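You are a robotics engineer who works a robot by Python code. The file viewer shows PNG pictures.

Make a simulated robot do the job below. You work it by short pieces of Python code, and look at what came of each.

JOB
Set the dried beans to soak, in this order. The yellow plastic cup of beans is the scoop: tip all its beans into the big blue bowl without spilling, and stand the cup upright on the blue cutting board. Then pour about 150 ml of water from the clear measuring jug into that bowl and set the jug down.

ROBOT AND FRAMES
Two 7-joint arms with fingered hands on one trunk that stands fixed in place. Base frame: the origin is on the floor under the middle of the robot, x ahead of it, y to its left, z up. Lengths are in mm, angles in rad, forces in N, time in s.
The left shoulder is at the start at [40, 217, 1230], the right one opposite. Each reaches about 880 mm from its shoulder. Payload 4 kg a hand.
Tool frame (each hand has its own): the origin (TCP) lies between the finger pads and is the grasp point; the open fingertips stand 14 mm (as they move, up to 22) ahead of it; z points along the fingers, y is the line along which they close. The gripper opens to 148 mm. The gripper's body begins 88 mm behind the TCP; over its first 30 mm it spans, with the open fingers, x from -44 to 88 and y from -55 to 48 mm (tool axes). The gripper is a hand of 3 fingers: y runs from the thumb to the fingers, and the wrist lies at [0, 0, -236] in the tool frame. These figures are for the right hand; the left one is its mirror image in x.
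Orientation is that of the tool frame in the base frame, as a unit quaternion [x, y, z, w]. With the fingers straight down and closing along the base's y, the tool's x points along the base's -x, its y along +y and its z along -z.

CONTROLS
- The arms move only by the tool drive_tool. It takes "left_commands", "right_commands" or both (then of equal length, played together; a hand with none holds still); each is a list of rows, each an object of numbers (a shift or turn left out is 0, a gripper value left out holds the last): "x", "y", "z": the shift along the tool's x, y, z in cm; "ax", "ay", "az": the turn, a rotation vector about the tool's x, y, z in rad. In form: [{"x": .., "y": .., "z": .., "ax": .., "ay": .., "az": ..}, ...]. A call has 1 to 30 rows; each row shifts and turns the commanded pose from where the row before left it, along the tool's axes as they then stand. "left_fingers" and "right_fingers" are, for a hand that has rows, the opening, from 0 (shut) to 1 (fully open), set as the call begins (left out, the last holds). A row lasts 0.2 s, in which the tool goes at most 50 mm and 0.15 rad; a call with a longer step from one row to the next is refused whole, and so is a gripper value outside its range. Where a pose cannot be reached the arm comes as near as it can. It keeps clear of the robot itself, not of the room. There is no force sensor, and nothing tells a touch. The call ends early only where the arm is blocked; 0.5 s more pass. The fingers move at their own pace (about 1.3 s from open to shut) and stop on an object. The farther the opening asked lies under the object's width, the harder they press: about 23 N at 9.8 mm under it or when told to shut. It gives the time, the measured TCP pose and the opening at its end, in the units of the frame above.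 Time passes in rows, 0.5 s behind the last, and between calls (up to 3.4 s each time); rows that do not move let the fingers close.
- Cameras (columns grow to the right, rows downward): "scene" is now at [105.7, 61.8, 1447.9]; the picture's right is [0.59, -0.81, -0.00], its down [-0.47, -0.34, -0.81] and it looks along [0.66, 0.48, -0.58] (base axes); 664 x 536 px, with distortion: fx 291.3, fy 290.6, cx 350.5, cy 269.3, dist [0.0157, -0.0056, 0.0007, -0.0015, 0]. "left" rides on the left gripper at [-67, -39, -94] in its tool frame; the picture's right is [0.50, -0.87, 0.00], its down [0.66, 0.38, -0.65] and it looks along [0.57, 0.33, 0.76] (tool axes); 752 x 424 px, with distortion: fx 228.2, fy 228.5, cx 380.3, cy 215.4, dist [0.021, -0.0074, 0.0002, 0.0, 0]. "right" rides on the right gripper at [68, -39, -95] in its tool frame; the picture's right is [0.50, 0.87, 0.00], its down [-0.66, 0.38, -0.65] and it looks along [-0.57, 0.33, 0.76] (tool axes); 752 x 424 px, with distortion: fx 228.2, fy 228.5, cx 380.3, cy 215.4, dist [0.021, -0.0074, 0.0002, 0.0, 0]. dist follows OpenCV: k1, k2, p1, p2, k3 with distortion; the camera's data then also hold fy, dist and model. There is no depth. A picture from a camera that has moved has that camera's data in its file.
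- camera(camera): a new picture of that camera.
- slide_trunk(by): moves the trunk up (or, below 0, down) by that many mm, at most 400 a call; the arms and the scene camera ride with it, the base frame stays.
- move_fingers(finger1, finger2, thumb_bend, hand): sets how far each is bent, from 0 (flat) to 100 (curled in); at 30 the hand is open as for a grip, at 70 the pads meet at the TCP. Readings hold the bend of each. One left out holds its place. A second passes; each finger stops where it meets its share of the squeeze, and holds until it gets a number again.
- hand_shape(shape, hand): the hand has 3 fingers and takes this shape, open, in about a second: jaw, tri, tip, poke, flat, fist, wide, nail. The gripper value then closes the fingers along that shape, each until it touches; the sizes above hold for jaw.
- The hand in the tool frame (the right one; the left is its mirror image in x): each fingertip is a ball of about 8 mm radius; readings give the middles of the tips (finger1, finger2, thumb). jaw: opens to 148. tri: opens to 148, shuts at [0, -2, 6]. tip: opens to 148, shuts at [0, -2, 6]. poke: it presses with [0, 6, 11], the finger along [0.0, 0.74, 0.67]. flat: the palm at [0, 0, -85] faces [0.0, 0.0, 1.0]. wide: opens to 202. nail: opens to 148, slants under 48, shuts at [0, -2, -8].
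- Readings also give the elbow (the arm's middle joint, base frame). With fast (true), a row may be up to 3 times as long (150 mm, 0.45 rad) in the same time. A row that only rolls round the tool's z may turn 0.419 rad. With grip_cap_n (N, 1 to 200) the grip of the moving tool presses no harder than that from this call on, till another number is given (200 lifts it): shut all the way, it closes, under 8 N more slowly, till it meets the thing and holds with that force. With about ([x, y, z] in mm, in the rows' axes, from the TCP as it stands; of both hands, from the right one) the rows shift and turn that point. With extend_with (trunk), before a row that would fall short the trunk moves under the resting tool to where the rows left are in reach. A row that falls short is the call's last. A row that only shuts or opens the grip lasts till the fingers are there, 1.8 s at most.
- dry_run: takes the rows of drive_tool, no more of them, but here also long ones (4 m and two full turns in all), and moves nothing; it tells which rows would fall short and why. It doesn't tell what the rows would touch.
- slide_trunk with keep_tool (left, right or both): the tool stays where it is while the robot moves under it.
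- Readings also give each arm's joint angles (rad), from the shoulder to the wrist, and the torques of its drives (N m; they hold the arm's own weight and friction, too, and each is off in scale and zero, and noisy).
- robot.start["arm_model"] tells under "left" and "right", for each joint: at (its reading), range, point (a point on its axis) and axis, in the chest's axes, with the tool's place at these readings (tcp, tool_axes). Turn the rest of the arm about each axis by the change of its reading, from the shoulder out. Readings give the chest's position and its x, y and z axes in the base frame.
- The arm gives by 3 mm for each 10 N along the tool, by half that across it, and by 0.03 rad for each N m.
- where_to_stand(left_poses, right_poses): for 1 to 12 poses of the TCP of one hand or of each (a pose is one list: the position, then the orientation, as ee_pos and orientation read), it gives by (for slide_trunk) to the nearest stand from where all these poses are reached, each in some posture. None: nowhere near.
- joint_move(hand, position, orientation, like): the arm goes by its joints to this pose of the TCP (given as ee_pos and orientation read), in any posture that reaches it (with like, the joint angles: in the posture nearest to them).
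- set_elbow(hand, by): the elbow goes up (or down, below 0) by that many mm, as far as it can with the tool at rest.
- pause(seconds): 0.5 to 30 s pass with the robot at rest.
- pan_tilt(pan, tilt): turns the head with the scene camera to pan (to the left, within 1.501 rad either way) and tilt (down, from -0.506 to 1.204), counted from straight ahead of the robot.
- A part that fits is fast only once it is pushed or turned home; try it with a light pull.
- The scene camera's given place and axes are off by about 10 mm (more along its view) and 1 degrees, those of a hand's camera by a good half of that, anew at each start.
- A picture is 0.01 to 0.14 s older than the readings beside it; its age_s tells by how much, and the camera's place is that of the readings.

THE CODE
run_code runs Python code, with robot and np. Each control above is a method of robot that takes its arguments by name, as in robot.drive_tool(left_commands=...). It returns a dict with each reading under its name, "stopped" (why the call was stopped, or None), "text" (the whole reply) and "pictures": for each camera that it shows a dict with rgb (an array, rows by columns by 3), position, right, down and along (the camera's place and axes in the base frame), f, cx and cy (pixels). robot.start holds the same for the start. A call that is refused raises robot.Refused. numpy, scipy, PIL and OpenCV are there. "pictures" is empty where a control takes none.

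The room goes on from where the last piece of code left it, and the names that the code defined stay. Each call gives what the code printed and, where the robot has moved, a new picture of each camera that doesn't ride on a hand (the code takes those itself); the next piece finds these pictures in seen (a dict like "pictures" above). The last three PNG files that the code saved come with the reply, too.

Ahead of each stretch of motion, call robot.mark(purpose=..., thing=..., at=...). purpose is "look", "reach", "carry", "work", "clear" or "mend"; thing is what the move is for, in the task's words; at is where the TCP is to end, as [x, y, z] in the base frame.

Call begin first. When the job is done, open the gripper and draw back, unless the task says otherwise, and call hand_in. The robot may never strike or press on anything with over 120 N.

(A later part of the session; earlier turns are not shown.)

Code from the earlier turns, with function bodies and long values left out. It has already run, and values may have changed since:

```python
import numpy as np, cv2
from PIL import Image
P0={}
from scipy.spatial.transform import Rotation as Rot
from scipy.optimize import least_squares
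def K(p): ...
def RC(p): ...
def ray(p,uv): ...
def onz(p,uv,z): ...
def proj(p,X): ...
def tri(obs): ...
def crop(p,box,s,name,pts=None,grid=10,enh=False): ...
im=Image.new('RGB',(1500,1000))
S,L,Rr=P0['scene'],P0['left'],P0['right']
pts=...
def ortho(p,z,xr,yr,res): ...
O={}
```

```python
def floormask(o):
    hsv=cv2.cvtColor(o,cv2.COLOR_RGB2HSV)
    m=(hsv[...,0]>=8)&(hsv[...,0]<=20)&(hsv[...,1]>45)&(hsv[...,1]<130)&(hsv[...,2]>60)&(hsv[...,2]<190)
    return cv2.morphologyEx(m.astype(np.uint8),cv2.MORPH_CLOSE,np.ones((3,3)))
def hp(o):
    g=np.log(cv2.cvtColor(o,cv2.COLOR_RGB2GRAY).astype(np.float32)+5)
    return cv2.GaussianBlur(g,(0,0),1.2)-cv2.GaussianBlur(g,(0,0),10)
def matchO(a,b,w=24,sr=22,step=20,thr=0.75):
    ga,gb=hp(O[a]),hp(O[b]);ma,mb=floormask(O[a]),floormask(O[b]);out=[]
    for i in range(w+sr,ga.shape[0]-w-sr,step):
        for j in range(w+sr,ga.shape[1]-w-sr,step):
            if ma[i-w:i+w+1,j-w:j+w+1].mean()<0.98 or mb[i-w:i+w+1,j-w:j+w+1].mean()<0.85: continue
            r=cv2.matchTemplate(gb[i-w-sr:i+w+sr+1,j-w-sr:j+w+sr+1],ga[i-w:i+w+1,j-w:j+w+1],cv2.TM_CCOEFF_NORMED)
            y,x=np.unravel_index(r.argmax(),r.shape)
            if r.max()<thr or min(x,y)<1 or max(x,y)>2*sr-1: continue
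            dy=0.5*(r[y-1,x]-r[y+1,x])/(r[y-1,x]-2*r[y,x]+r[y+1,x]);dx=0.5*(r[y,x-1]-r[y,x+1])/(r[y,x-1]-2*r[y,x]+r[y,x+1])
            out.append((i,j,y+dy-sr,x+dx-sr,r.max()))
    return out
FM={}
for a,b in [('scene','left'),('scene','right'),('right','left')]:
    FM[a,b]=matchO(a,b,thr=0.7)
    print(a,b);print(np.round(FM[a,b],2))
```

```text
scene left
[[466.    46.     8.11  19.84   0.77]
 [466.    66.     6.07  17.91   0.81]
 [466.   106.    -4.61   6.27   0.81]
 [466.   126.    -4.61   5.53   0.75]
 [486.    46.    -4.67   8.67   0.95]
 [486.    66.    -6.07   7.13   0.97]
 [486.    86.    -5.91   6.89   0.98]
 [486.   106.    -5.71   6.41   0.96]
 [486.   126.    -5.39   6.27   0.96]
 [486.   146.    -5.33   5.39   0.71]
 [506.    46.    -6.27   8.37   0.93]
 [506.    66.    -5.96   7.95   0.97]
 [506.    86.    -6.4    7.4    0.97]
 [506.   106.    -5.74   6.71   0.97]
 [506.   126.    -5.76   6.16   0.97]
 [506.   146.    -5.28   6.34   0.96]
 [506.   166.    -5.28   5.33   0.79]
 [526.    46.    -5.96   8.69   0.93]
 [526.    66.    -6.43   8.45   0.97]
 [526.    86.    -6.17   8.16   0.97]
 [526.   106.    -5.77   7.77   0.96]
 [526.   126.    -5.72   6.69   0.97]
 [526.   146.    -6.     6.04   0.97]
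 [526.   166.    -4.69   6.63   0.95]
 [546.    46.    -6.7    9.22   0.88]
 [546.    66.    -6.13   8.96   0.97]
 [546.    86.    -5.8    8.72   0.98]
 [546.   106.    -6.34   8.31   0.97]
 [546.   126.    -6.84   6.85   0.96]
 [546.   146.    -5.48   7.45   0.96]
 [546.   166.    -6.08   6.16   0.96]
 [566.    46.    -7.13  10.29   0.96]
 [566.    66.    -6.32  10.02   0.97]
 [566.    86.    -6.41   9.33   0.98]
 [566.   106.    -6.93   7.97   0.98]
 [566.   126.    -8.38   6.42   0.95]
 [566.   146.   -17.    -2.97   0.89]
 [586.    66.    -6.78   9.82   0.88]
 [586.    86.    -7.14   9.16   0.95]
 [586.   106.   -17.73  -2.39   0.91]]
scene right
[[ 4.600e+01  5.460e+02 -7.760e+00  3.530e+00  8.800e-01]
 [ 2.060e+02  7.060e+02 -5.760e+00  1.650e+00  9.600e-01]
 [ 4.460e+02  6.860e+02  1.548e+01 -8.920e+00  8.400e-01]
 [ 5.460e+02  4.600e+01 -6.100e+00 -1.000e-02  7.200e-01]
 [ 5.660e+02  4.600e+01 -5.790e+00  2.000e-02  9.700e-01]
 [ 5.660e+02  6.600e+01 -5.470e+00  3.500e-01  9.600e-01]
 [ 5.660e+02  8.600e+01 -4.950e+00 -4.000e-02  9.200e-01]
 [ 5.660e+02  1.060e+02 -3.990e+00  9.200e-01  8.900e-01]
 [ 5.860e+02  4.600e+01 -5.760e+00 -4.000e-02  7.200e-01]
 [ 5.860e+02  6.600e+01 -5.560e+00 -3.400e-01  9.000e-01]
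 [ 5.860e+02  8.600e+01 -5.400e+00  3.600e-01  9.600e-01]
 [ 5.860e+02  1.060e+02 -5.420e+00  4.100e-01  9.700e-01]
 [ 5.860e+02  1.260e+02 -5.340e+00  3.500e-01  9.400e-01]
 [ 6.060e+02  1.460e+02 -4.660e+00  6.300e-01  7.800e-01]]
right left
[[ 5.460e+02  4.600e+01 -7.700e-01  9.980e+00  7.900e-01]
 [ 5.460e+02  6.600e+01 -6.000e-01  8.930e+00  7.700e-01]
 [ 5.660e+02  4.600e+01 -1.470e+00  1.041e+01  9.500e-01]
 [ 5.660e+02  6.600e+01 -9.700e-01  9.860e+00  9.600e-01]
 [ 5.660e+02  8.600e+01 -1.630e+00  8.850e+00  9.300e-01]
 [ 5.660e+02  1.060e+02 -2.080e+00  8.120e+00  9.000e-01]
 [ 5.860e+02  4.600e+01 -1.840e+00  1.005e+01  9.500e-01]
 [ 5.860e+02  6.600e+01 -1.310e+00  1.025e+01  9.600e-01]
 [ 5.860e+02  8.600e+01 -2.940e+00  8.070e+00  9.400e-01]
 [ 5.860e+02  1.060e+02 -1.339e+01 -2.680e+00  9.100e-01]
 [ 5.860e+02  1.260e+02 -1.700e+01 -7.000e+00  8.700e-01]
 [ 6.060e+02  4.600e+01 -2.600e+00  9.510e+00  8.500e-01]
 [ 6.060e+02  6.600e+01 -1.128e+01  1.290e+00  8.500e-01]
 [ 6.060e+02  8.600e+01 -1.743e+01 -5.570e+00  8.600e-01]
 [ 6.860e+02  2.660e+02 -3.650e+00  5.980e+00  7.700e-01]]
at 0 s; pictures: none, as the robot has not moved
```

```python
m2=[m for m in matchO('scene','right',w=14,sr=12,step=14,thr=0.85) if m[1]>450]
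print(np.round(m2,1).tolist())
st=robot.start
def Rq(q): return Rot.from_quat(q).as_matrix()
def tips(r,h): return np.array(r[h+'_ee_pos'])+np.array(r[h+'_fingertips'])@Rq(r[h+'_orientation']).T
tl,tr=tips(st,'left'),tips(st,'right')
print(proj(S,tl),proj(S,tr),proj(Rr,tl),proj(L,tl),proj(Rr,tr))
crop(S,(185,85,335,240),7,'a.png',pts=proj(S,tl))
crop(S,(450,170,664,390),5,'b.png',pts=proj(S,tr))
crop(Rr,(590,300,752,424),8,'c.png',pts=proj(Rr,tl))
```

```text
[[26.0, 516.0, -7.6, 4.7, 0.9], [26.0, 530.0, -7.9, 4.0, 1.0], [40.0, 544.0, -7.9, 3.6, 1.0], [40.0, 558.0, -7.5, 2.5, 0.9], [54.0, 558.0, -9.0, 2.5, 0.9], [54.0, 572.0, -6.0, 2.1, 0.9], [68.0, 558.0, -8.0, 2.9, 1.0], [180.0, 698.0, -5.3, 0.8, 1.0], [194.0, 698.0, -5.1, 2.0, 1.0], [194.0, 712.0, -3.1, 5.1, 1.0], [208.0, 684.0, -5.1, 2.2, 0.9], [208.0, 698.0, -4.3, 3.2, 0.9], [208.0, 712.0, -4.5, 2.9, 0.9], [418.0, 712.0, -6.6, -3.0, 0.9], [432.0, 698.0, 10.8, -8.1, 1.0], [432.0, 712.0, -5.6, -2.8, 1.0], [446.0, 698.0, -6.0, -2.0, 1.0], [460.0, 642.0, -0.3, 9.7, 1.0], [460.0, 684.0, -6.9, -1.1, 0.9], [474.0, 670.0, 0.2, -1.8, 0.9], [488.0, 614.0, 5.5, 4.5, 1.0], [502.0, 614.0, 2.2, 5.5, 0.9]]
[[279.44497509 188.26836138]
 [207.24987481 215.19586324]
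 [301.34482559 219.8973457 ]] [[478.19817075 364.97390146]
 [525.45078962 260.85362862]
 [741.3091667  388.69859711]] [[576.40616118 354.08498697]
 [684.99386923 318.73273269]
 [573.56291883 318.73544002]] [[213.82372464 122.14151028]
 [378.95441666 283.4419125 ]
 [543.46019135 122.15601663]] [[543.72516607 124.56311257]
 [379.00070353 283.57945053]
 [212.44584071 124.66100663]]
at 0 s; pictures: a.png, b.png, c.png
```

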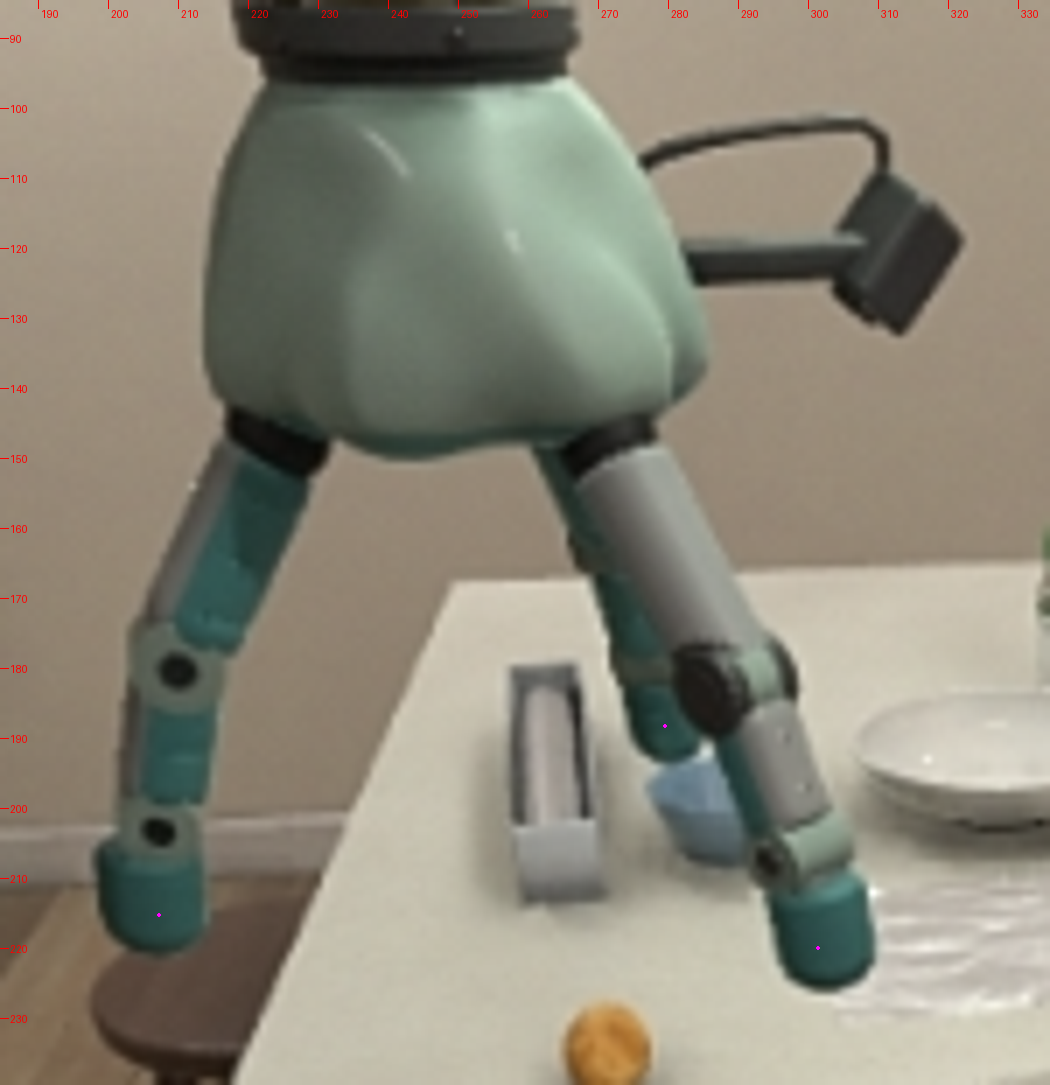

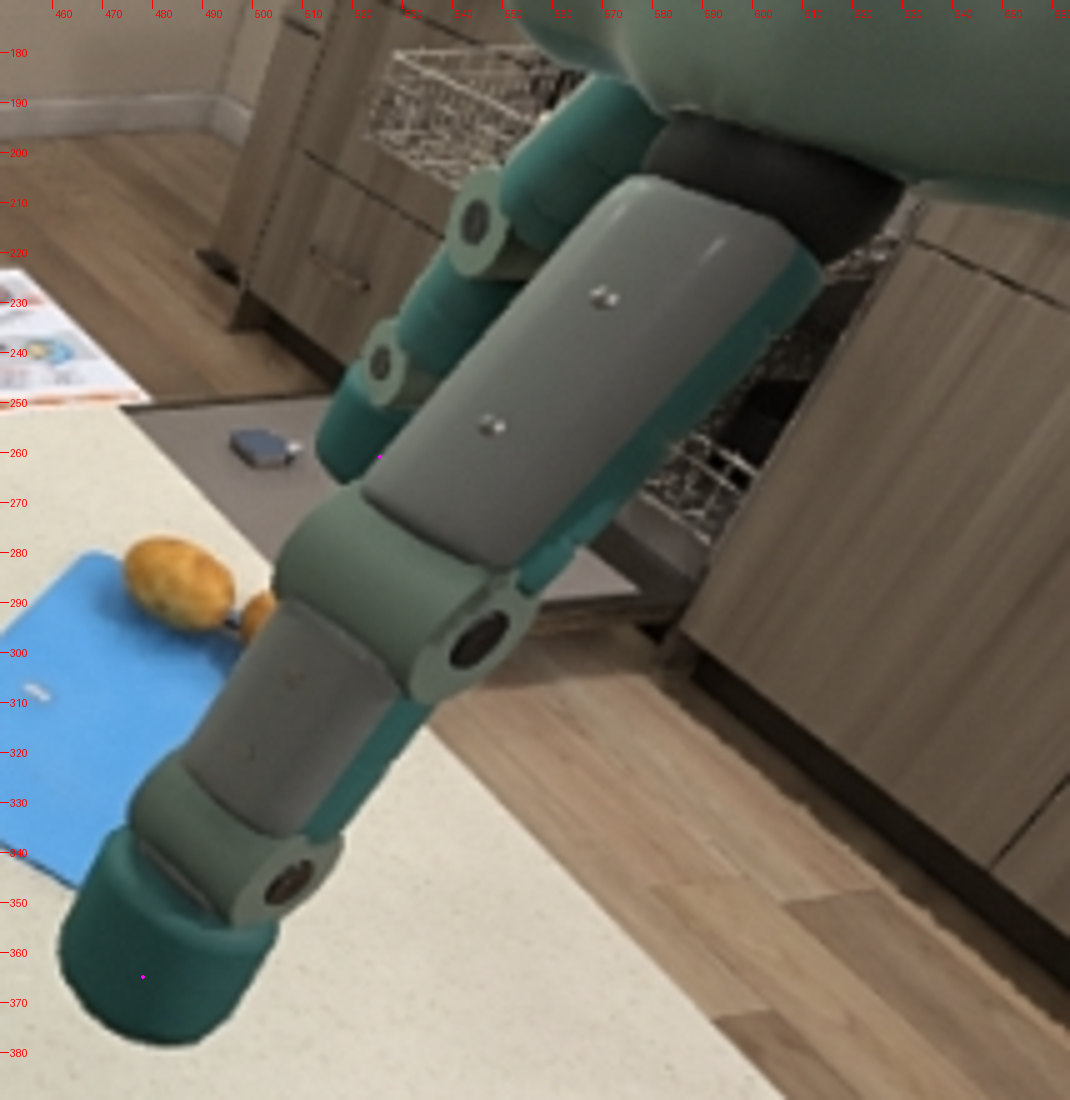

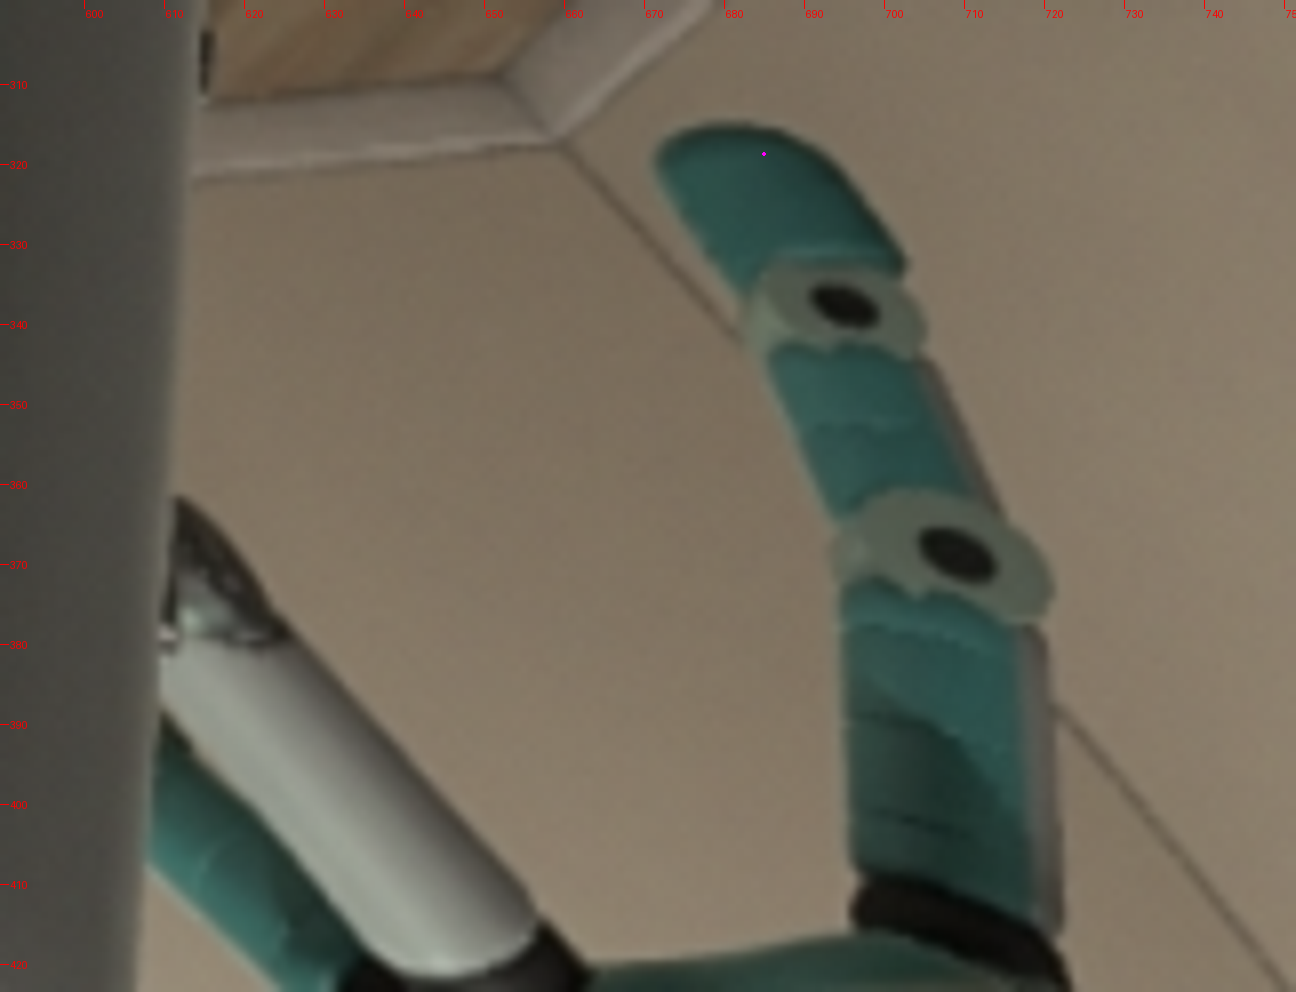

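```python
for c in P0: P0[c]['cam']=c
def corr(p,C=None):
    C=CAL if C is None else C
    d=C[p['cam']]; R0=RC(p)
    U,_,Vt=np.linalg.svd(R0);R0=U@Vt
    R1=Rot.from_rotvec(d[3:]).as_matrix()@R0
    q=dict(p);q['position']=np.array(p['position'],float)+R0.T@d[:3];q['right'],q['down'],q['along']=R1
    return q
def pj(p,X):
    X=np.atleast_2d(np.array(X,float))
    Xc=(X-p['position'])@RC(p).T
    x=Xc[:,0]/Xc[:,2];y=Xc[:,1]/Xc[:,2];r2=x*x+y*y
    k1,k2,p1,p2,k3=p['dist'];f=1+k1*r2+k2*r2*r2
    return np.stack([p['f']*(x*f+2*p1*x*y+p2*(r2+2*x*x))+p['cx'],p['fy']*(y*f+p1*(r2+2*y*y)+2*p2*x*y)+p['cy']],1)
PIC={'S0':S,'L0':L,'R0':Rr}
nm={'scene':'S0','left':'L0','right':'R0'}
OBS=[] # (kind,prior,[(pic,uv,sigma)])
def addfloor(a,b,ms,sig):
    for i,j,di,dj,c in ms:
        Xa=[3200-5*i,3200-5*j,0];Xb=[3200-5*(i+di),3200-5*(j+dj),0]
        OBS.append(('floor',None,[(nm[a],pj(P0[a],Xa)[0],sig),(nm[b],pj(P0[b],Xb)[0],sig)]))
addfloor('scene','left',[m for m in FM['scene','left'] if m[4]>0.955 and -7.5<m[2]<-4][::3],0.5)
addfloor('scene','right',[m for m in FM['scene','right'] if m[4]>0.9 and -8<m[2]<-4],0.5)
addfloor('scene','right',[m for m in m2 if -8.5<m[2]<-4.2][::2],0.6)
addfloor('right','left',[m for m in FM['right','left'] if m[4]>0.92 and -2.5<m[2]][::2],0.6)
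idn={id(S):'S0',id(L):'L0',id(Rr):'R0'}
for k,kind,sg in [('cornerR','top',.4),('cornerL','top',.4),('paper','top',.6),('boardc','board',.6),('speck','board',.4),('pot1','free',1),('pot2','free',1.2),('cuprim','free',.5),('bowlrim','free',.8),('pot3','free',.6)]:
    OBS.append((kind,None,[(idn[id(p)],uv,sg) for p,uv in pts[k]]))
OBS.append(('known',(tl[0],1.5),[('S0',(279.8,188.2),.6),('L0',(213.8,122.1),8)]))
OBS.append(('known',(tl[1],1.5),[('S0',(207,214.5),.6),('R0',(681.5,320),1.5)]))
OBS.append(('known',(tl[2],1.5),[('S0',(302.3,220),.6)]))
OBS.append(('known',(tr[0],1.5),[('S0',(480.5,363.5),1.5)]))
OBS.append(('known',(tr[1],1.5),[('S0',(522,257.5),1.5)]))
# points on the counter's edges (left long edge, near edge, right long edge)
EDG=[]
def edge_pts(pic,A,B,n=12,w=5):
    p=PIC[pic];g=cv2.cvtColor(p['rgb'],cv2.COLOR_RGB2GRAY).astype(np.float32)
    A=np.array(A,float);B=np.array(B,float);t=(B-A)/np.linalg.norm(B-A);nn=np.array([-t[1],t[0]]);out=[]
    for s in np.linspace(0,1,n):
        c=A+s*(B-A);ks=np.arange(-w,w+.01,.25)
        pr=np.mean([cv2.remap(g,(c[0]+ks*nn[0]+o*t[0]).astype(np.float32)[None],(c[1]+ks*nn[1]+o*t[1]).astype(np.float32)[None],cv2.INTER_CUBIC)[0] for o in(-2,-1,0,1,2)],0)
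        d=np.abs(np.gradient(cv2.GaussianBlur(pr[None],(0,0),2)[0]));out.append(c+ks[d.argmax()]*nn)
    return np.array(out)
EDG+=[('left','S0',edge_pts('S0',(245,175),(222,228),4)),('left','S0',edge_pts('S0',(172,340),(148,395),4)),
('near','S0',edge_pts('S0',(190,476),(610,406),8,3)),('right','S0',edge_pts('S0',(540,321),(612,396),4)),('right','S0',edge_pts('S0',(402,177),(440,217),3)),
('left','L0',edge_pts('L0',(10,124),(170,158),5)),('left','L0',edge_pts('L0',(325,193),(425,213),4)),('near','L0',edge_pts('L0',(440,202),(552,8),6)),
('left','R0',edge_pts('R0',(676,67),(618,188),5)),('near','R0',edge_pts('R0',(250,169),(665,62),8,3)),('right','R0',edge_pts('R0',(242,181),(324,289),5))]
CAMS=['scene','left','right']
def BA(verbose=True):
    X0=[]
    for kind,pr,ob in OBS:
        if kind=='known':X0.append(pr[0])
        elif kind=='floor':X0.append(onz(PIC[ob[0][0]],ob[0][1],0))
        else:X0.append(tri([(PIC[a],uv) for a,uv,s in ob])[0])
    x0=np.r_[np.zeros(18),900,5,np.radians(45),0,0,0,np.ravel(X0)]
    def res(x):
        C={c:x[6*i:6*i+6]*np.array([1,1,1,.001,.001,.001]) for i,c in enumerate(CAMS)}
        Q={k:corr(p,C) for k,p in PIC.items()};H,t,th=x[18:21];r=[]
        r+=list(x[0:6]/np.array([5,5,8,10,10,10]))+list(x[6:12]/np.array([3,3,4,6,6,6]))+list(x[12:18]/np.array([3,3,4,6,6,6]))+[(t-5)/2]
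        for (kind,pr,ob),X in zip(OBS,x[24:].reshape(-1,3)):
            for a,uv,s in ob:r+=list((pj(Q[a],X)[0]-uv)/s)
            if kind=='floor':r.append(X[2]/.5)
            if kind=='top':r.append((X[2]-H)/.5)
            if kind=='board':r.append((X[2]-H-t)/.7)
            if kind=='known':r+=list((X-pr[0])/pr[1])
        u=np.array([np.cos(th),np.sin(th),0]);v=np.array([-np.sin(th),np.cos(th),0])
        for e,a,uvs in EDG:
            q=Q[a];n=cv2.undistortPoints(uvs.reshape(-1,1,2),K(q),q['dist']).reshape(-1,2)
            d=np.c_[n,np.ones(len(n))]@RC(q);o=q['position']
            dr,P={'left':(u,v*(x[21]+310)),'right':(u,v*(x[22]-600)),'near':(v,u*(x[23]+350))}[e]
            P=P+[0,0,H];N=np.cross(dr,P-o);Nc=RC(q)@N
            r+=list(d@N/np.hypot(Nc[0],Nc[1])*q['f']/0.6)
        return np.array(r)
    s=least_squares(res,x0,loss='soft_l1',x_scale='jac')
    x=s.x;cov=np.linalg.pinv(s.jac.T@s.jac)
    C={c:x[6*i:6*i+6]*np.array([1,1,1,.001,.001,.001]) for i,c in enumerate(CAMS)}
    if verbose:
        print('cost',s.cost,len(s.fun),'max',np.abs(s.fun).max())
        print(x[:18].reshape(3,6).round(1));print(np.sqrt(np.diag(cov))[:24].round(1));print('H,t,th,edges',x[18:24].round(3))
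        for (kind,pr,ob),X in zip(OBS,x[24:].reshape(-1,3)):
            if kind!='floor':print(kind,X.round(1),[(pj(corr(PIC[a],C),X)[0]-uv).round(1).tolist() for a,uv,s_ in ob])
    return C,x
CAL,xba=BA()
```

```text
cost 31.955178328838244 284 max 6.799394951173762
[[-2.7  3.6  0.  -8.9 -6.1  4.8]
 [ 2.6 -0.5 -3.6  8.5  1.   4.1]
 [-0.3 -4.  -1.1  4.9 -0.4  5.5]]
[1.6 1.1 2.1 1.7 3.3 2.9 2.6 1.6 3.8 3.3 2.9 2.9 1.8 1.5 2.  1.9 2.9 3.1
 3.7 2.1 0.  4.2 5.3 2. ]
H,t,th,edges [ 9.08032e+02  4.32700e+00  7.85000e-01  1.41700e+00  1.38100e+00
 -1.84300e+00]
top [ 669.1 -177.3  908. ] [[0.0, 0.1], [0.0, 0.1]]
top [ 26.4 466.6 908. ] [[0.0, 0.0], [-0.0, 0.0]]
top [1100.8  213.1  908. ] [[0.4, 0.1], [0.6, 0.2]]
board [641.1 219.  912.3] [[0.2, 0.1], [0.2, 0.2]]
board [743.6 171.8 912.3] [[0.3, 0.1], [0.3, 0.1]]
free [618.7 768.  944.7] [[0.0, 0.0], [-0.0, 0.0]]
free [684.  834.5 948.3] [[-0.4, -0.1], [0.0, -0.1]]
free [ 451.8  229.8 1008.6] [[0.0, 0.1], [0.0, 0.1]]
free [ 656.   482.4 1002.7] [[-0.0, 0.1], [0.0, 0.1]]
free [868.5 136.1 924.8] [[0.0, 0.2], [0.0, 0.3]]
known [ 447.7  472.8 1260.2] [[-0.1, 0.2], [-0.9, 1.1]]
known [ 304.5  473.7 1259.6] [[0.2, 0.3], [1.0, 1.6]]
known [ 376.8  348.9 1259.5] [[-0.2, -0.0]]
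known [ 240.1   64.5 1297.6] [[0.0, -0.3]]
known [ 382.7   66.9 1298. ] [[1.0, 1.3]]
at 0 s; pictures: none, as the robot has not moved
```

```python
H=908.
Sc,Lc,Rc=[corr(p) for p in (S,L,Rr)]
def circ(c,r,z,n=120):
    a=np.linspace(0,2*np.pi,n,endpoint=False);return np.c_[c[0]+r*np.cos(a),c[1]+r*np.sin(a),np.full(n,z)]
def dpoly(poly,P):
    A=poly;B=np.roll(poly,-1,0);d=B-A
    t=np.clip(((P[:,None]-A)*d).sum(2)/((d*d).sum(1)+1e-12),0,1)
    D=P[:,None]-(A+t[...,None]*d);n=np.linalg.norm(D,axis=2);i=n.argmin(1);k=np.arange(len(P))
    cr=d[i,0]*D[k,i,1]-d[i,1]*D[k,i,0]
    return n[k,i]*np.sign(cr)
from scipy.spatial import ConvexHull
def hull(uv): return uv[ConvexHull(uv).vertices]
def ycontour(p,box,thr=None):
    x0,y0,x1,y1=box;s=6
    a=cv2.resize(p['rgb'][y0:y1,x0:x1],None,fx=s,fy=s,interpolation=cv2.INTER_CUBIC).astype(float)
    m=((a[...,0]-a[...,2])/(a[...,0]+5)>(thr or 0.36)).astype(np.uint8)
    c=max(cv2.findContours(m,cv2.RETR_EXTERNAL,cv2.CHAIN_APPROX_NONE)[0],key=cv2.contourArea)[:,0]
    return ((c+.5)/s-.5+[x0,y0])[::12]
cs=ycontour(S,(360,320,412,390));cr=ycontour(Rr,(405,163,455,223))
def cupres(x):
    X=np.r_[circ(x[:2],x[2],H),circ(x[:2],x[3],H+x[4])]
    return np.r_[dpoly(hull(pj(Sc,X)),cs),dpoly(hull(pj(Rc,X)),cr)]
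s=least_squares(cupres,[450,230,28,37,100],loss='soft_l1',f_scale=.5);cup=s.x;print('cup',cup.round(1),np.std(s.fun))
def cp(box,s,L): return (np.array(L,float)/s-.5)+box
bs=cp([295,225],6,[(71,195),(100,135),(180,90),(300,70),(420,88),(505,135),(535,195),(500,258),(420,298),(300,314),(180,298),(100,255)])
br=cp([285,160],6,[(795,755),(830,690),(930,635),(1060,613),(1170,635),(1236,705),(1200,780),(1100,835),(970,853),(850,825)])
s=least_squares(lambda x:np.r_[dpoly(pj(Sc,circ(x[:2],x[2],H+x[3])),bs),dpoly(pj(Rc,circ(x[:2],x[2],H+x[3])),br)],[656,482,105,90]);bowl=s.x;print('bowl',bowl.round(1),np.std(s.fun))
ws=cp([155,230],9,[(338,620),(370,555),(455,512),(545,483),(640,480),(700,500),(723,550),(690,605),(620,655),(540,688),(460,701),(385,692),(350,660)])
wl=cp([220,115],9,[(205,290),(250,215),(320,190),(400,188),(480,208),(560,260),(630,335),(672,420),(675,500),(630,570),(540,603),(430,595),(340,555),(260,485),(212,400)])
s=least_squares(lambda x:np.r_[dpoly(pj(Sc,circ(x[:2],x[2],H+x[3])),ws),dpoly(pj(Lc,circ(x[:2],x[2],H+x[3])),wl)],[366,690,50,45]);wat=s.x;print('water',wat.round(1),np.std(s.fun))
js=cp([155,230],9,[(420,778),(470,797),(530,800),(600,785),(670,750),(725,705),(748,665)])
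jl=cp([220,115],9,[(380,125),(440,117),(520,130),(600,170),(670,240),(710,320),(720,380)])
s=least_squares(lambda x:np.r_[dpoly(pj(Sc,circ(x[:2],x[2],H)),js),dpoly(pj(Lc,circ(x[:2],x[2],H)),jl)],[366,690,50]);print('jugbase',s.x.round(1),np.std(s.fun))
ts=cp([155,230],9,[(670,285),(610,335),(545,373),(450,405),(370,420),(540,165)])
tl_=cp([220,115],9,[(220,893),(280,910),(350,915),(450,890),(520,850)])
s=least_squares(lambda x:np.r_[dpoly(pj(Sc,circ(wat[:2],x[0],H+x[1])),ts),dpoly(pj(Lc,circ(wat[:2],x[0],H+x[1])),tl_)],[55,150]);print('jugtop',s.x.round(1),s.fun.round(1));jt=s.x
print('handle end',tri([(Sc,(186.5,320.5)),(Lc,(310,185.5))]))
for uv in [(336,199.5),(382,226),(338,267.5),(295.5,248.5)]:print('board',onz(Rc,uv,H+5).round(0))
for uv in [(308.7,253.5),(325.5,262)]:print('potato',onz(Rc,uv,H+22).round(0))
J=np.r_[circ(wat[:2],jt[0],H+jt[1],60),circ(wat[:2],wat[2],H+wat[3],60)]
crop(S,(155,230,265,340),9,'a.png',pts=pj(Sc,J));crop(L,(220,115,330,230),9,'b.png',enh=True,pts=pj(Lc,J));crop(Rr,(580,200,660,290),9,'c.png',enh=True,pts=pj(Rc,J))
```

```text
cup [453.  230.2  26.9  36.3 102.3] 0.23806201032562824
bowl [669.5 492.6 110.   91.2] 0.22276272447733514
water [364.9 684.   49.4  51.8] 0.4169626125839785
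jugbase [366.8 688.5  45.2] 1.1702573570520656
jugtop [ 56.3 151.1] [ 1.4 -0.1 -0.1 -0.1  0.2  2.  -0.2  0.1  0.  -1.  -0.7]
handle end (array([277.02257433, 660.27399211, 950.4251428 ]), [0.5, 0.5])
board [618.  65. 913.]
board [639. 220. 913.]
board [890. 188. 913.]
board [865.  31. 913.]
potato [846.  72. 930.]
potato [860. 134. 930.]
at 0 s; pictures: a.png, b.png, c.png
```

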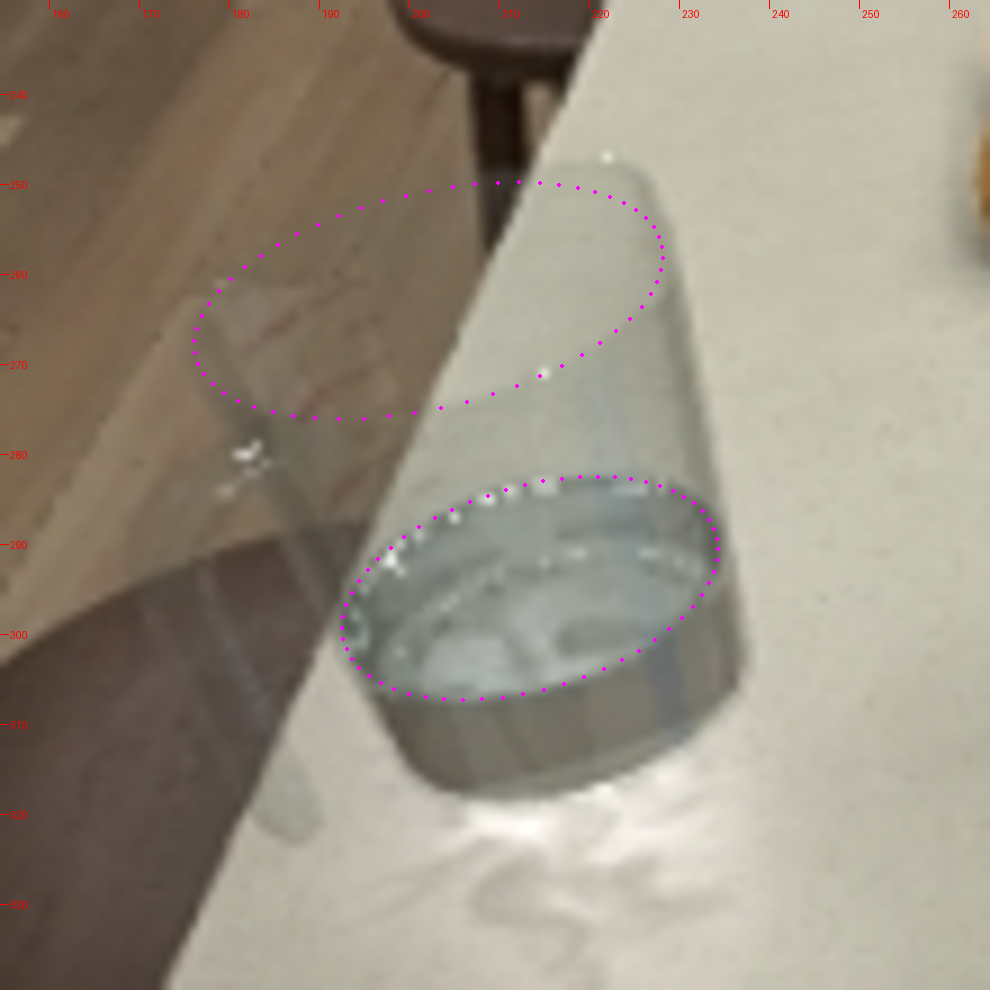

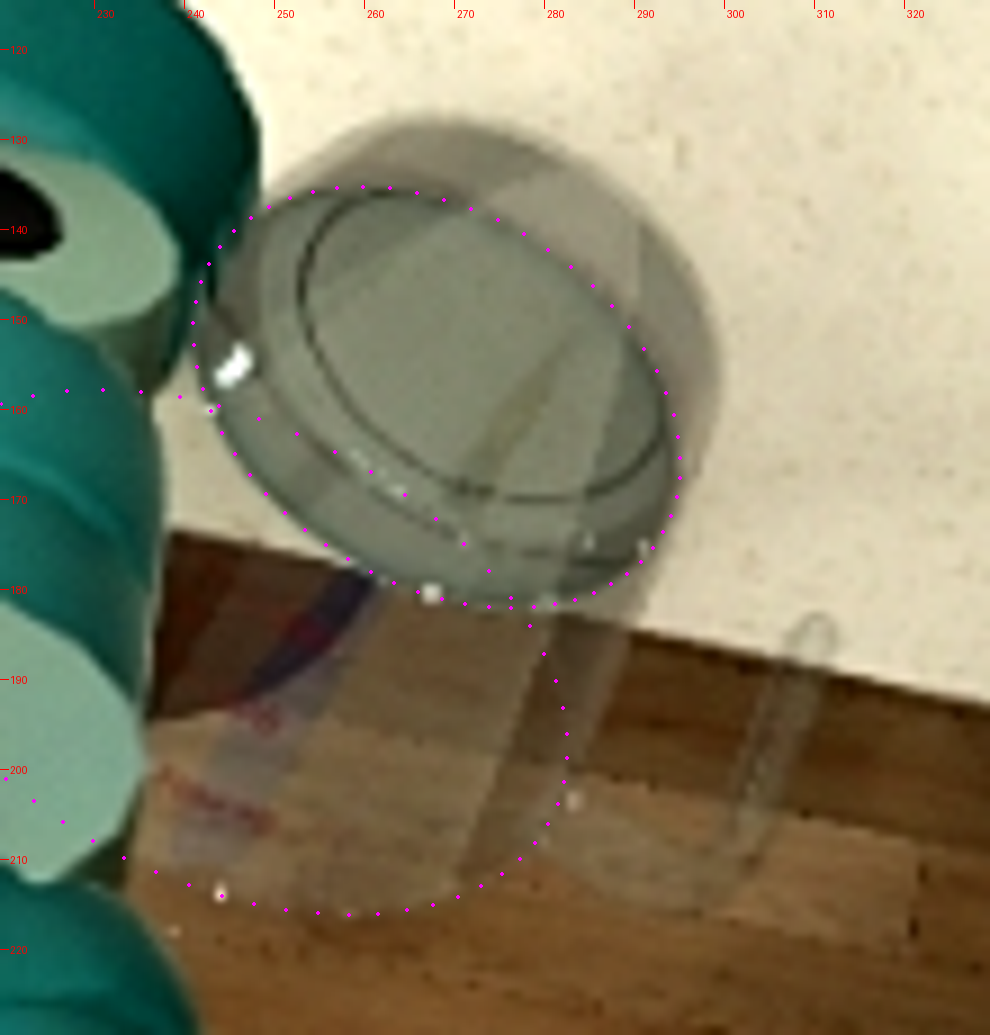

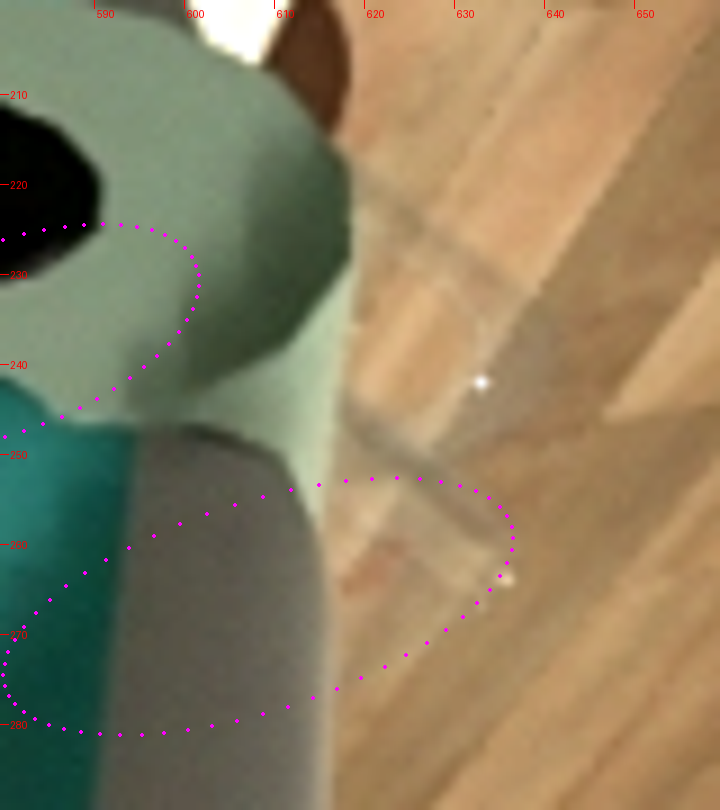

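```python
from scipy.spatial.transform import Slerp, RotationSpline
from scipy.interpolate import CubicSpline, PchipInterpolator
def Rz(d): return Rot.from_euler('z',d,degrees=True).as_matrix()
def Rax(a,d): a=np.array(a,float);return Rot.from_rotvec(a/np.linalg.norm(a)*np.radians(d)).as_matrix()
def side(az,pitch,roll=0):
    a,p=np.radians([az,pitch]);z=np.array([np.cos(p)*np.cos(a),np.cos(p)*np.sin(a),-np.sin(p)]);y=np.array([-np.sin(a),np.cos(a),0])
    return np.c_[np.cross(y,z),y,z]@Rz(roll)
def pose(r): return np.array(r['left_ee_pos'],float),Rq(r['left_orientation'])
def rows_of(T0,Ts):
    out=[];p,R=T0
    for q,Q in Ts:
        d=R.T@(q-p)/10;w=Rot.from_matrix(R.T@Q).as_rotvec()
        out.append(dict(zip(['x','y','z','ax','ay','az'],[round(float(v),5) for v in np.r_[d,w]])));p,R=q,Q
    return out
def resample(f,vmax=40,wmax=0.12,ramp=3,N=400,end=True,start=True):
    # f(s)->(p,R), s in 0..1; even pace with soft start and end
    ss=np.linspace(0,1,N);T=[f(s) for s in ss]
    c=np.r_[0,np.cumsum([max(np.linalg.norm(b[0]-a[0])/vmax,Rot.from_matrix(a[1].T@b[1]).magnitude()/wmax,1e-9) for a,b in zip(T,T[1:])])]
    n=1
    while True:
        k=np.arange(n);v=np.ones(n)
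        if start:v=np.minimum(v,(k+.7)/ramp)
        if end:v=np.minimum(v,(n-1-k+.7)/ramp)
        if v.sum()>=c[-1]:break
        n+=1
    u=np.cumsum(v)/v.sum()*c[-1]
    return [f(float(np.clip(np.interp(x,c,ss),0,1))) for x in u]
def spline(keys,ts=None):
    P=np.array([k[0] for k in keys],float);Rs=Rot.from_matrix([k[1] for k in keys])
    if ts is None:
        ts=np.r_[0,np.cumsum([max(np.linalg.norm(P[i+1]-P[i])/40,(Rs[i].inv()*Rs[i+1]).magnitude()/.12) for i in range(len(P)-1)])]
    ts=np.array(ts,float);ts/=ts[-1]
    fp=PchipInterpolator(ts,P)
    q=Rs.as_quat()
    for i in range(1,len(q)):
        if q[i]@q[i-1]<0:q[i]*=-1
    fq=PchipInterpolator(ts,q)
    return lambda s:(fp(s),Rot.from_quat(fq(s)).as_matrix())
AM=st['arm_model']['left']
def fk(q,r=None):
    r=r or LAST
    R=np.eye(3);t=np.zeros(3);Pj=[];Ax=[]
    for i in range(7):
        a=np.array(AM['axis'][i]);a/=np.linalg.norm(a);p=np.array(AM['point'][i])
        Pj.append(R@p+t);Ax.append(R@a)
        Ri=Rot.from_rotvec(a*(q[i]-AM['at'][i])).as_matrix()
        t=R@(p-Ri@p)+t;R=R@Ri
    C=np.array(r['chest axes']).T;c=np.array(r['chest position'])
    U,_,Vt=np.linalg.svd(C@R@np.array(AM['tool_axes']).T)
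    return C@(R@np.array(AM['tcp'])+t)+c,U@Vt,np.array(Pj)@C.T+c,np.array(Ax)@C.T
LAST=st
lo,hi=np.array(AM['range']).T
def ik(T,q,it=30,pull=0.0):
    q=np.array(q,float)
    for _ in range(it):
        p,R,Pj,Ax=fk(q);e=np.r_[(T[0]-p)/300,Rot.from_matrix(T[1]@R.T).as_rotvec()]
        if np.linalg.norm(e)<1e-4:break
        J=np.r_[np.cross(Ax,p-Pj).T/300,Ax.T]
        q=np.clip(q+J.T@np.linalg.solve(J@J.T+1e-3*np.eye(6),e),lo+.03,hi-.03)
    return q,np.linalg.norm(e)
def simarm(Ts,q,every=3):
    for i,T in enumerate(Ts):
        q,e=ik(T,q)
        if i%every==0 or i==len(Ts)-1 or e>.01:print(i,T[0].round(0),q.round(2),'elbow',fk(q)[2][3].round(0),'err %.3f'%e)
    return q
print(fk(st['left_joint angles'])[0],st['left_ee_pos'])
AZ,PT=-25,15
Rg=side(AZ,PT);zh=np.array([np.cos(np.radians(AZ)),np.sin(np.radians(AZ)),0])
Pg=np.array([cup[0],cup[1],H+57])+29*Rg[:,1]+3*zh
Ppre=Pg-85*Rg[:,2]
T0=pose(st)
path1=resample(spline([T0,(Ppre,Rg)]),vmax=42,wmax=.13)
path2=resample(spline([(Ppre,Rg),(Pg,Rg)]),vmax=22,ramp=2)
print(Pg,Ppre,len(path1),len(path2))
q=simarm(path1+path2,st['left_joint angles'])
r=robot.dry_run(left_commands=rows_of(T0,path1+path2));print(r['text'])
```

```text
[ 370.26852145  429.79728764 1269.21099297] [376.4, 432.0, 1265.5]
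[467.96728535 255.17828446 965.        ] [393.55606702 289.87680542 986.99961883] 14 6
0 [ 377.  429. 1259.] [-0.13  2.29  0.3   1.69 -1.47  1.9  -1.9 ] elbow [  98.  486. 1470.] err 0.000
3 [ 381.  397. 1197.] [ 0.02  2.    0.3   2.07 -1.61  1.59 -1.55] elbow [  64.  544. 1391.] err 0.000
6 [ 385.  361. 1126.] [ 0.14  1.38  0.38  2.42 -2.19  1.8  -1.5 ] elbow [  75.  577. 1176.] err 0.000
7 [ 386.  349. 1103.] [ 0.03  1.19  0.49  2.48 -2.34  1.81 -1.58] elbow [  69.  560. 1107.] err 0.033
8 [ 388.  337. 1079.] [-0.09  1.02  0.55  2.48 -2.43  1.73 -1.66] elbow [  48.  535. 1049.] err 0.118
9 [ 389.  325. 1055.] [-0.19  0.84  0.57  2.48 -2.49  1.6  -1.78] elbow [ 19. 499. 997.] err 0.158
10 [ 391.  312. 1031.] [-0.28  0.66  0.55  2.48 -2.48  1.42 -1.93] elbow [-12. 454. 955.] err 0.133
11 [ 392.  301. 1008.] [-0.34  0.52  0.52  2.48 -2.41  1.24 -2.09] elbow [-38. 411. 929.] err 0.048
12 [393. 293. 993.] [-0.37  0.45  0.5   2.46 -2.33  1.12 -2.22] elbow [-53. 388. 919.] err 0.000
15 [414. 280. 981.] [-0.32  0.41  0.42  2.41 -2.36  1.08 -2.26] elbow [-38. 374. 908.] err 0.000
18 [462. 258. 967.] [-0.17  0.38  0.27  2.3  -2.5   1.09 -2.24] elbow [ 11. 358. 893.] err 0.000
19 [468. 255. 965.] [-0.15  0.37  0.25  2.29 -2.51  1.09 -2.24] elbow [ 17. 355. 891.] err 0.000
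left hand would fall short: row 9, 10, 11, 12, 13, 14 (row 9: joint 4 at its end (1 is at the shoulder); short by 27.0 mm and 0.122 rad; another posture of the arm reaches the last pose; with extend_with the robot looks for a place from which the rows are in reach)
left fingertips at the last pose, as now bent (base frame): [[505.0, 281.0, 1034.0], [472.0, 297.0, 897.0], [437.0, 177.0, 966.0]]
at 0 s; pictures: scene
```

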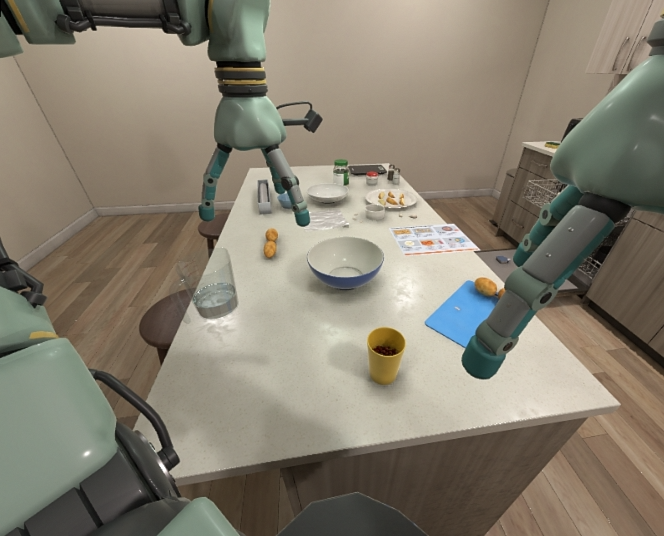

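```python
for AZ in (-40,-50,-60):
    Rg=side(AZ,PT);zh=np.array([np.cos(np.radians(AZ)),np.sin(np.radians(AZ)),0])
    Pg=np.array([cup[0],cup[1],H+57])+29*Rg[:,1]+3*zh
    Ppre=Pg-85*Rg[:,2]
    fw=spline([(T0[0]-236*T0[1][:,2],T0[1]),(Ppre-236*Rg[:,2],Rg)])
    def f(s):
        w,R=fw(s);return w+236*R[:,2],R
    path1=resample(f,vmax=42,wmax=.13)
    path2=resample(spline([(Ppre,Rg),(Pg,Rg)]),vmax=22,ramp=2)
    print(AZ,Pg,Ppre,len(path1),len(path2))
    q=simarm(path1+path2,st['left_joint angles'])
    r=robot.dry_run(left_commands=rows_of(T0,path1+path2));print(r['text'])
```

```text
-40 [473.93140641 250.45013944 965.        ] [411.03632692 303.22537745 986.99961883] 14 6
0 [ 379.  430. 1256.] [-0.14  2.28  0.3   1.69 -1.46  1.89 -1.91] elbow [ 100.  487. 1469.] err 0.000
3 [ 408.  407. 1167.] [-0.13  1.98  0.33  1.98 -1.59  1.5  -1.63] elbow [  87.  548. 1378.] err 0.000
6 [ 434.  371. 1089.] [-0.08  1.58  0.25  2.2  -1.91  1.23 -1.55] elbow [  69.  581. 1237.] err 0.000
9 [ 436.  333. 1034.] [-0.24  1.08  0.38  2.28 -2.08  1.12 -1.89] elbow [  27.  543. 1064.] err 0.000
12 [414. 306. 991.] [-0.39  0.8   0.39  2.21 -1.77  0.88 -2.47] elbow [-29. 486. 991.] err 0.000
15 [428. 289. 981.] [-0.32  0.77  0.3   2.18 -1.8   0.84 -2.49] elbow [-15. 477. 978.] err 0.000
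18 [469. 255. 967.] [-0.14  0.73  0.1   2.12 -1.96  0.82 -2.38] elbow [ 31. 462. 958.] err 0.000
19 [474. 250. 965.] [-0.12  0.72  0.08  2.11 -1.98  0.82 -2.37] elbow [ 36. 459. 955.] err 0.000
every row is in reach
left fingertips at the last pose, as now bent (base frame): [[517.0, 265.0, 1035.0], [489.0, 289.0, 897.0], [424.0, 183.0, 966.0]]
-50 [477.13608408 246.50592077 965.        ] [424.36084607 309.40100027 986.99961883] 15 6
0 [ 380.  431. 1257.] [-0.14  2.28  0.3   1.68 -1.46  1.9  -1.92] elbow [ 101.  487. 1469.] err 0.000
3 [ 413.  410. 1173.] [-0.17  2.    0.35  1.92 -1.54  1.53 -1.72] elbow [  94.  543. 1385.] err 0.000
6 [ 442.  378. 1100.] [-0.24  1.7   0.35  2.09 -1.68  1.16 -1.69] elbow [  80.  577. 1279.] err 0.000
9 [ 451.  344. 1047.] [-0.29  1.41  0.27  2.13 -1.69  0.86 -1.95] elbow [  52.  578. 1172.] err 0.000
12 [ 434.  315. 1001.] [-0.32  1.06  0.25  2.06 -1.44  0.82 -2.63] elbow [  13.  538. 1057.] err 0.000
15 [429. 304. 985.] [-0.3   0.96  0.23  2.01 -1.37  0.87 -2.85] elbow [   6.  519. 1026.] err 0.000
18 [463. 264. 971.] [-0.1   0.93 -0.01  1.99 -1.49  0.77 -2.71] elbow [  47.  509. 1009.] err 0.000
20 [477. 247. 965.] [-0.02  0.9  -0.1   1.98 -1.56  0.75 -2.66] elbow [  64.  501. 1001.] err 0.000
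every row is in reach
left fingertips at the last pose, as now bent (base frame): [[522.0, 253.0, 1034.0], [499.0, 282.0, 897.0], [416.0, 189.0, 966.0]]
-60 [479.60716911 242.06513721 965.        ] [438.55532149 313.16902303 986.99961883] 16 6
0 [ 380.  431. 1257.] [-0.14  2.29  0.3   1.68 -1.46  1.9  -1.92] elbow [ 102.  486. 1469.] err 0.000
3 [ 417.  412. 1178.] [-0.21  2.03  0.37  1.86 -1.5   1.55 -1.79] elbow [ 101.  539. 1392.] err 0.000
6 [ 451.  381. 1109.] [-0.35  1.79  0.43  1.98 -1.53  1.17 -1.83] elbow [  95.  570. 1305.] err 0.000
9 [ 465.  349. 1059.] [-0.58  1.65  0.46  2.   -1.29  0.75 -2.18] elbow [  84.  579. 1250.] err 0.000
12 [ 455.  323. 1015.] [-1.12  1.64  0.77  1.91 -0.38  0.57 -2.97] elbow [  90.  579. 1230.] err 0.314
13 [ 447.  317. 1001.] [-1.12  1.66  0.79  1.86 -0.16  0.71 -2.97] elbow [  96.  578. 1234.] err 0.666
14 [441. 314. 991.] [-1.12  1.67  0.79  1.83 -0.09  0.82 -2.97] elbow [ 100.  577. 1236.] err 0.827
15 [439. 313. 987.] [-1.12  1.68  0.79  1.82 -0.07  0.86 -2.97] elbow [ 102.  577. 1237.] err 0.885
16 [442. 308. 985.] [-1.12  1.69  0.81  1.82 -0.06  0.85 -2.97] elbow [ 105.  576. 1238.] err 0.890
17 [450. 294. 981.] [-1.12  1.7   0.85  1.85 -0.04  0.81 -2.97] elbow [ 111.  575. 1243.] err 0.906
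18 [459. 278. 976.] [-1.12  1.72  0.9   1.88 -0.01  0.76 -2.97] elbow [ 118.  574. 1247.] err 0.933
19 [468. 261. 971.] [-1.12  1.74  0.96  1.91  0.01  0.71 -2.97] elbow [ 124.  572. 1251.] err 0.970
20 [476. 248. 967.] [-1.12  1.76  1.    1.94  0.03  0.67 -2.97] elbow [ 129.  571. 1255.] err 1.007
21 [480. 242. 965.] [-1.12  1.76  1.02  1.95  0.04  0.65 -2.97] elbow [ 130.  570. 1256.] err 1.024
left hand would fall short: row 13, 14, 15, 16, 18, 19, 20, 21 (row 13: joint 1, 7 at its end (1 is at the shoulder); short by 8.0 mm and 0.052 rad; another posture of the arm reaches the last pose; with extend_with the robot looks for a place from which the rows are in reach)
left fingertips at the last pose, as now bent (base frame): [[525.0, 241.0, 1034.0], [507.0, 273.0, 897.0], [409.0, 195.0, 966.0]]
at 0 s; pictures: scene
```

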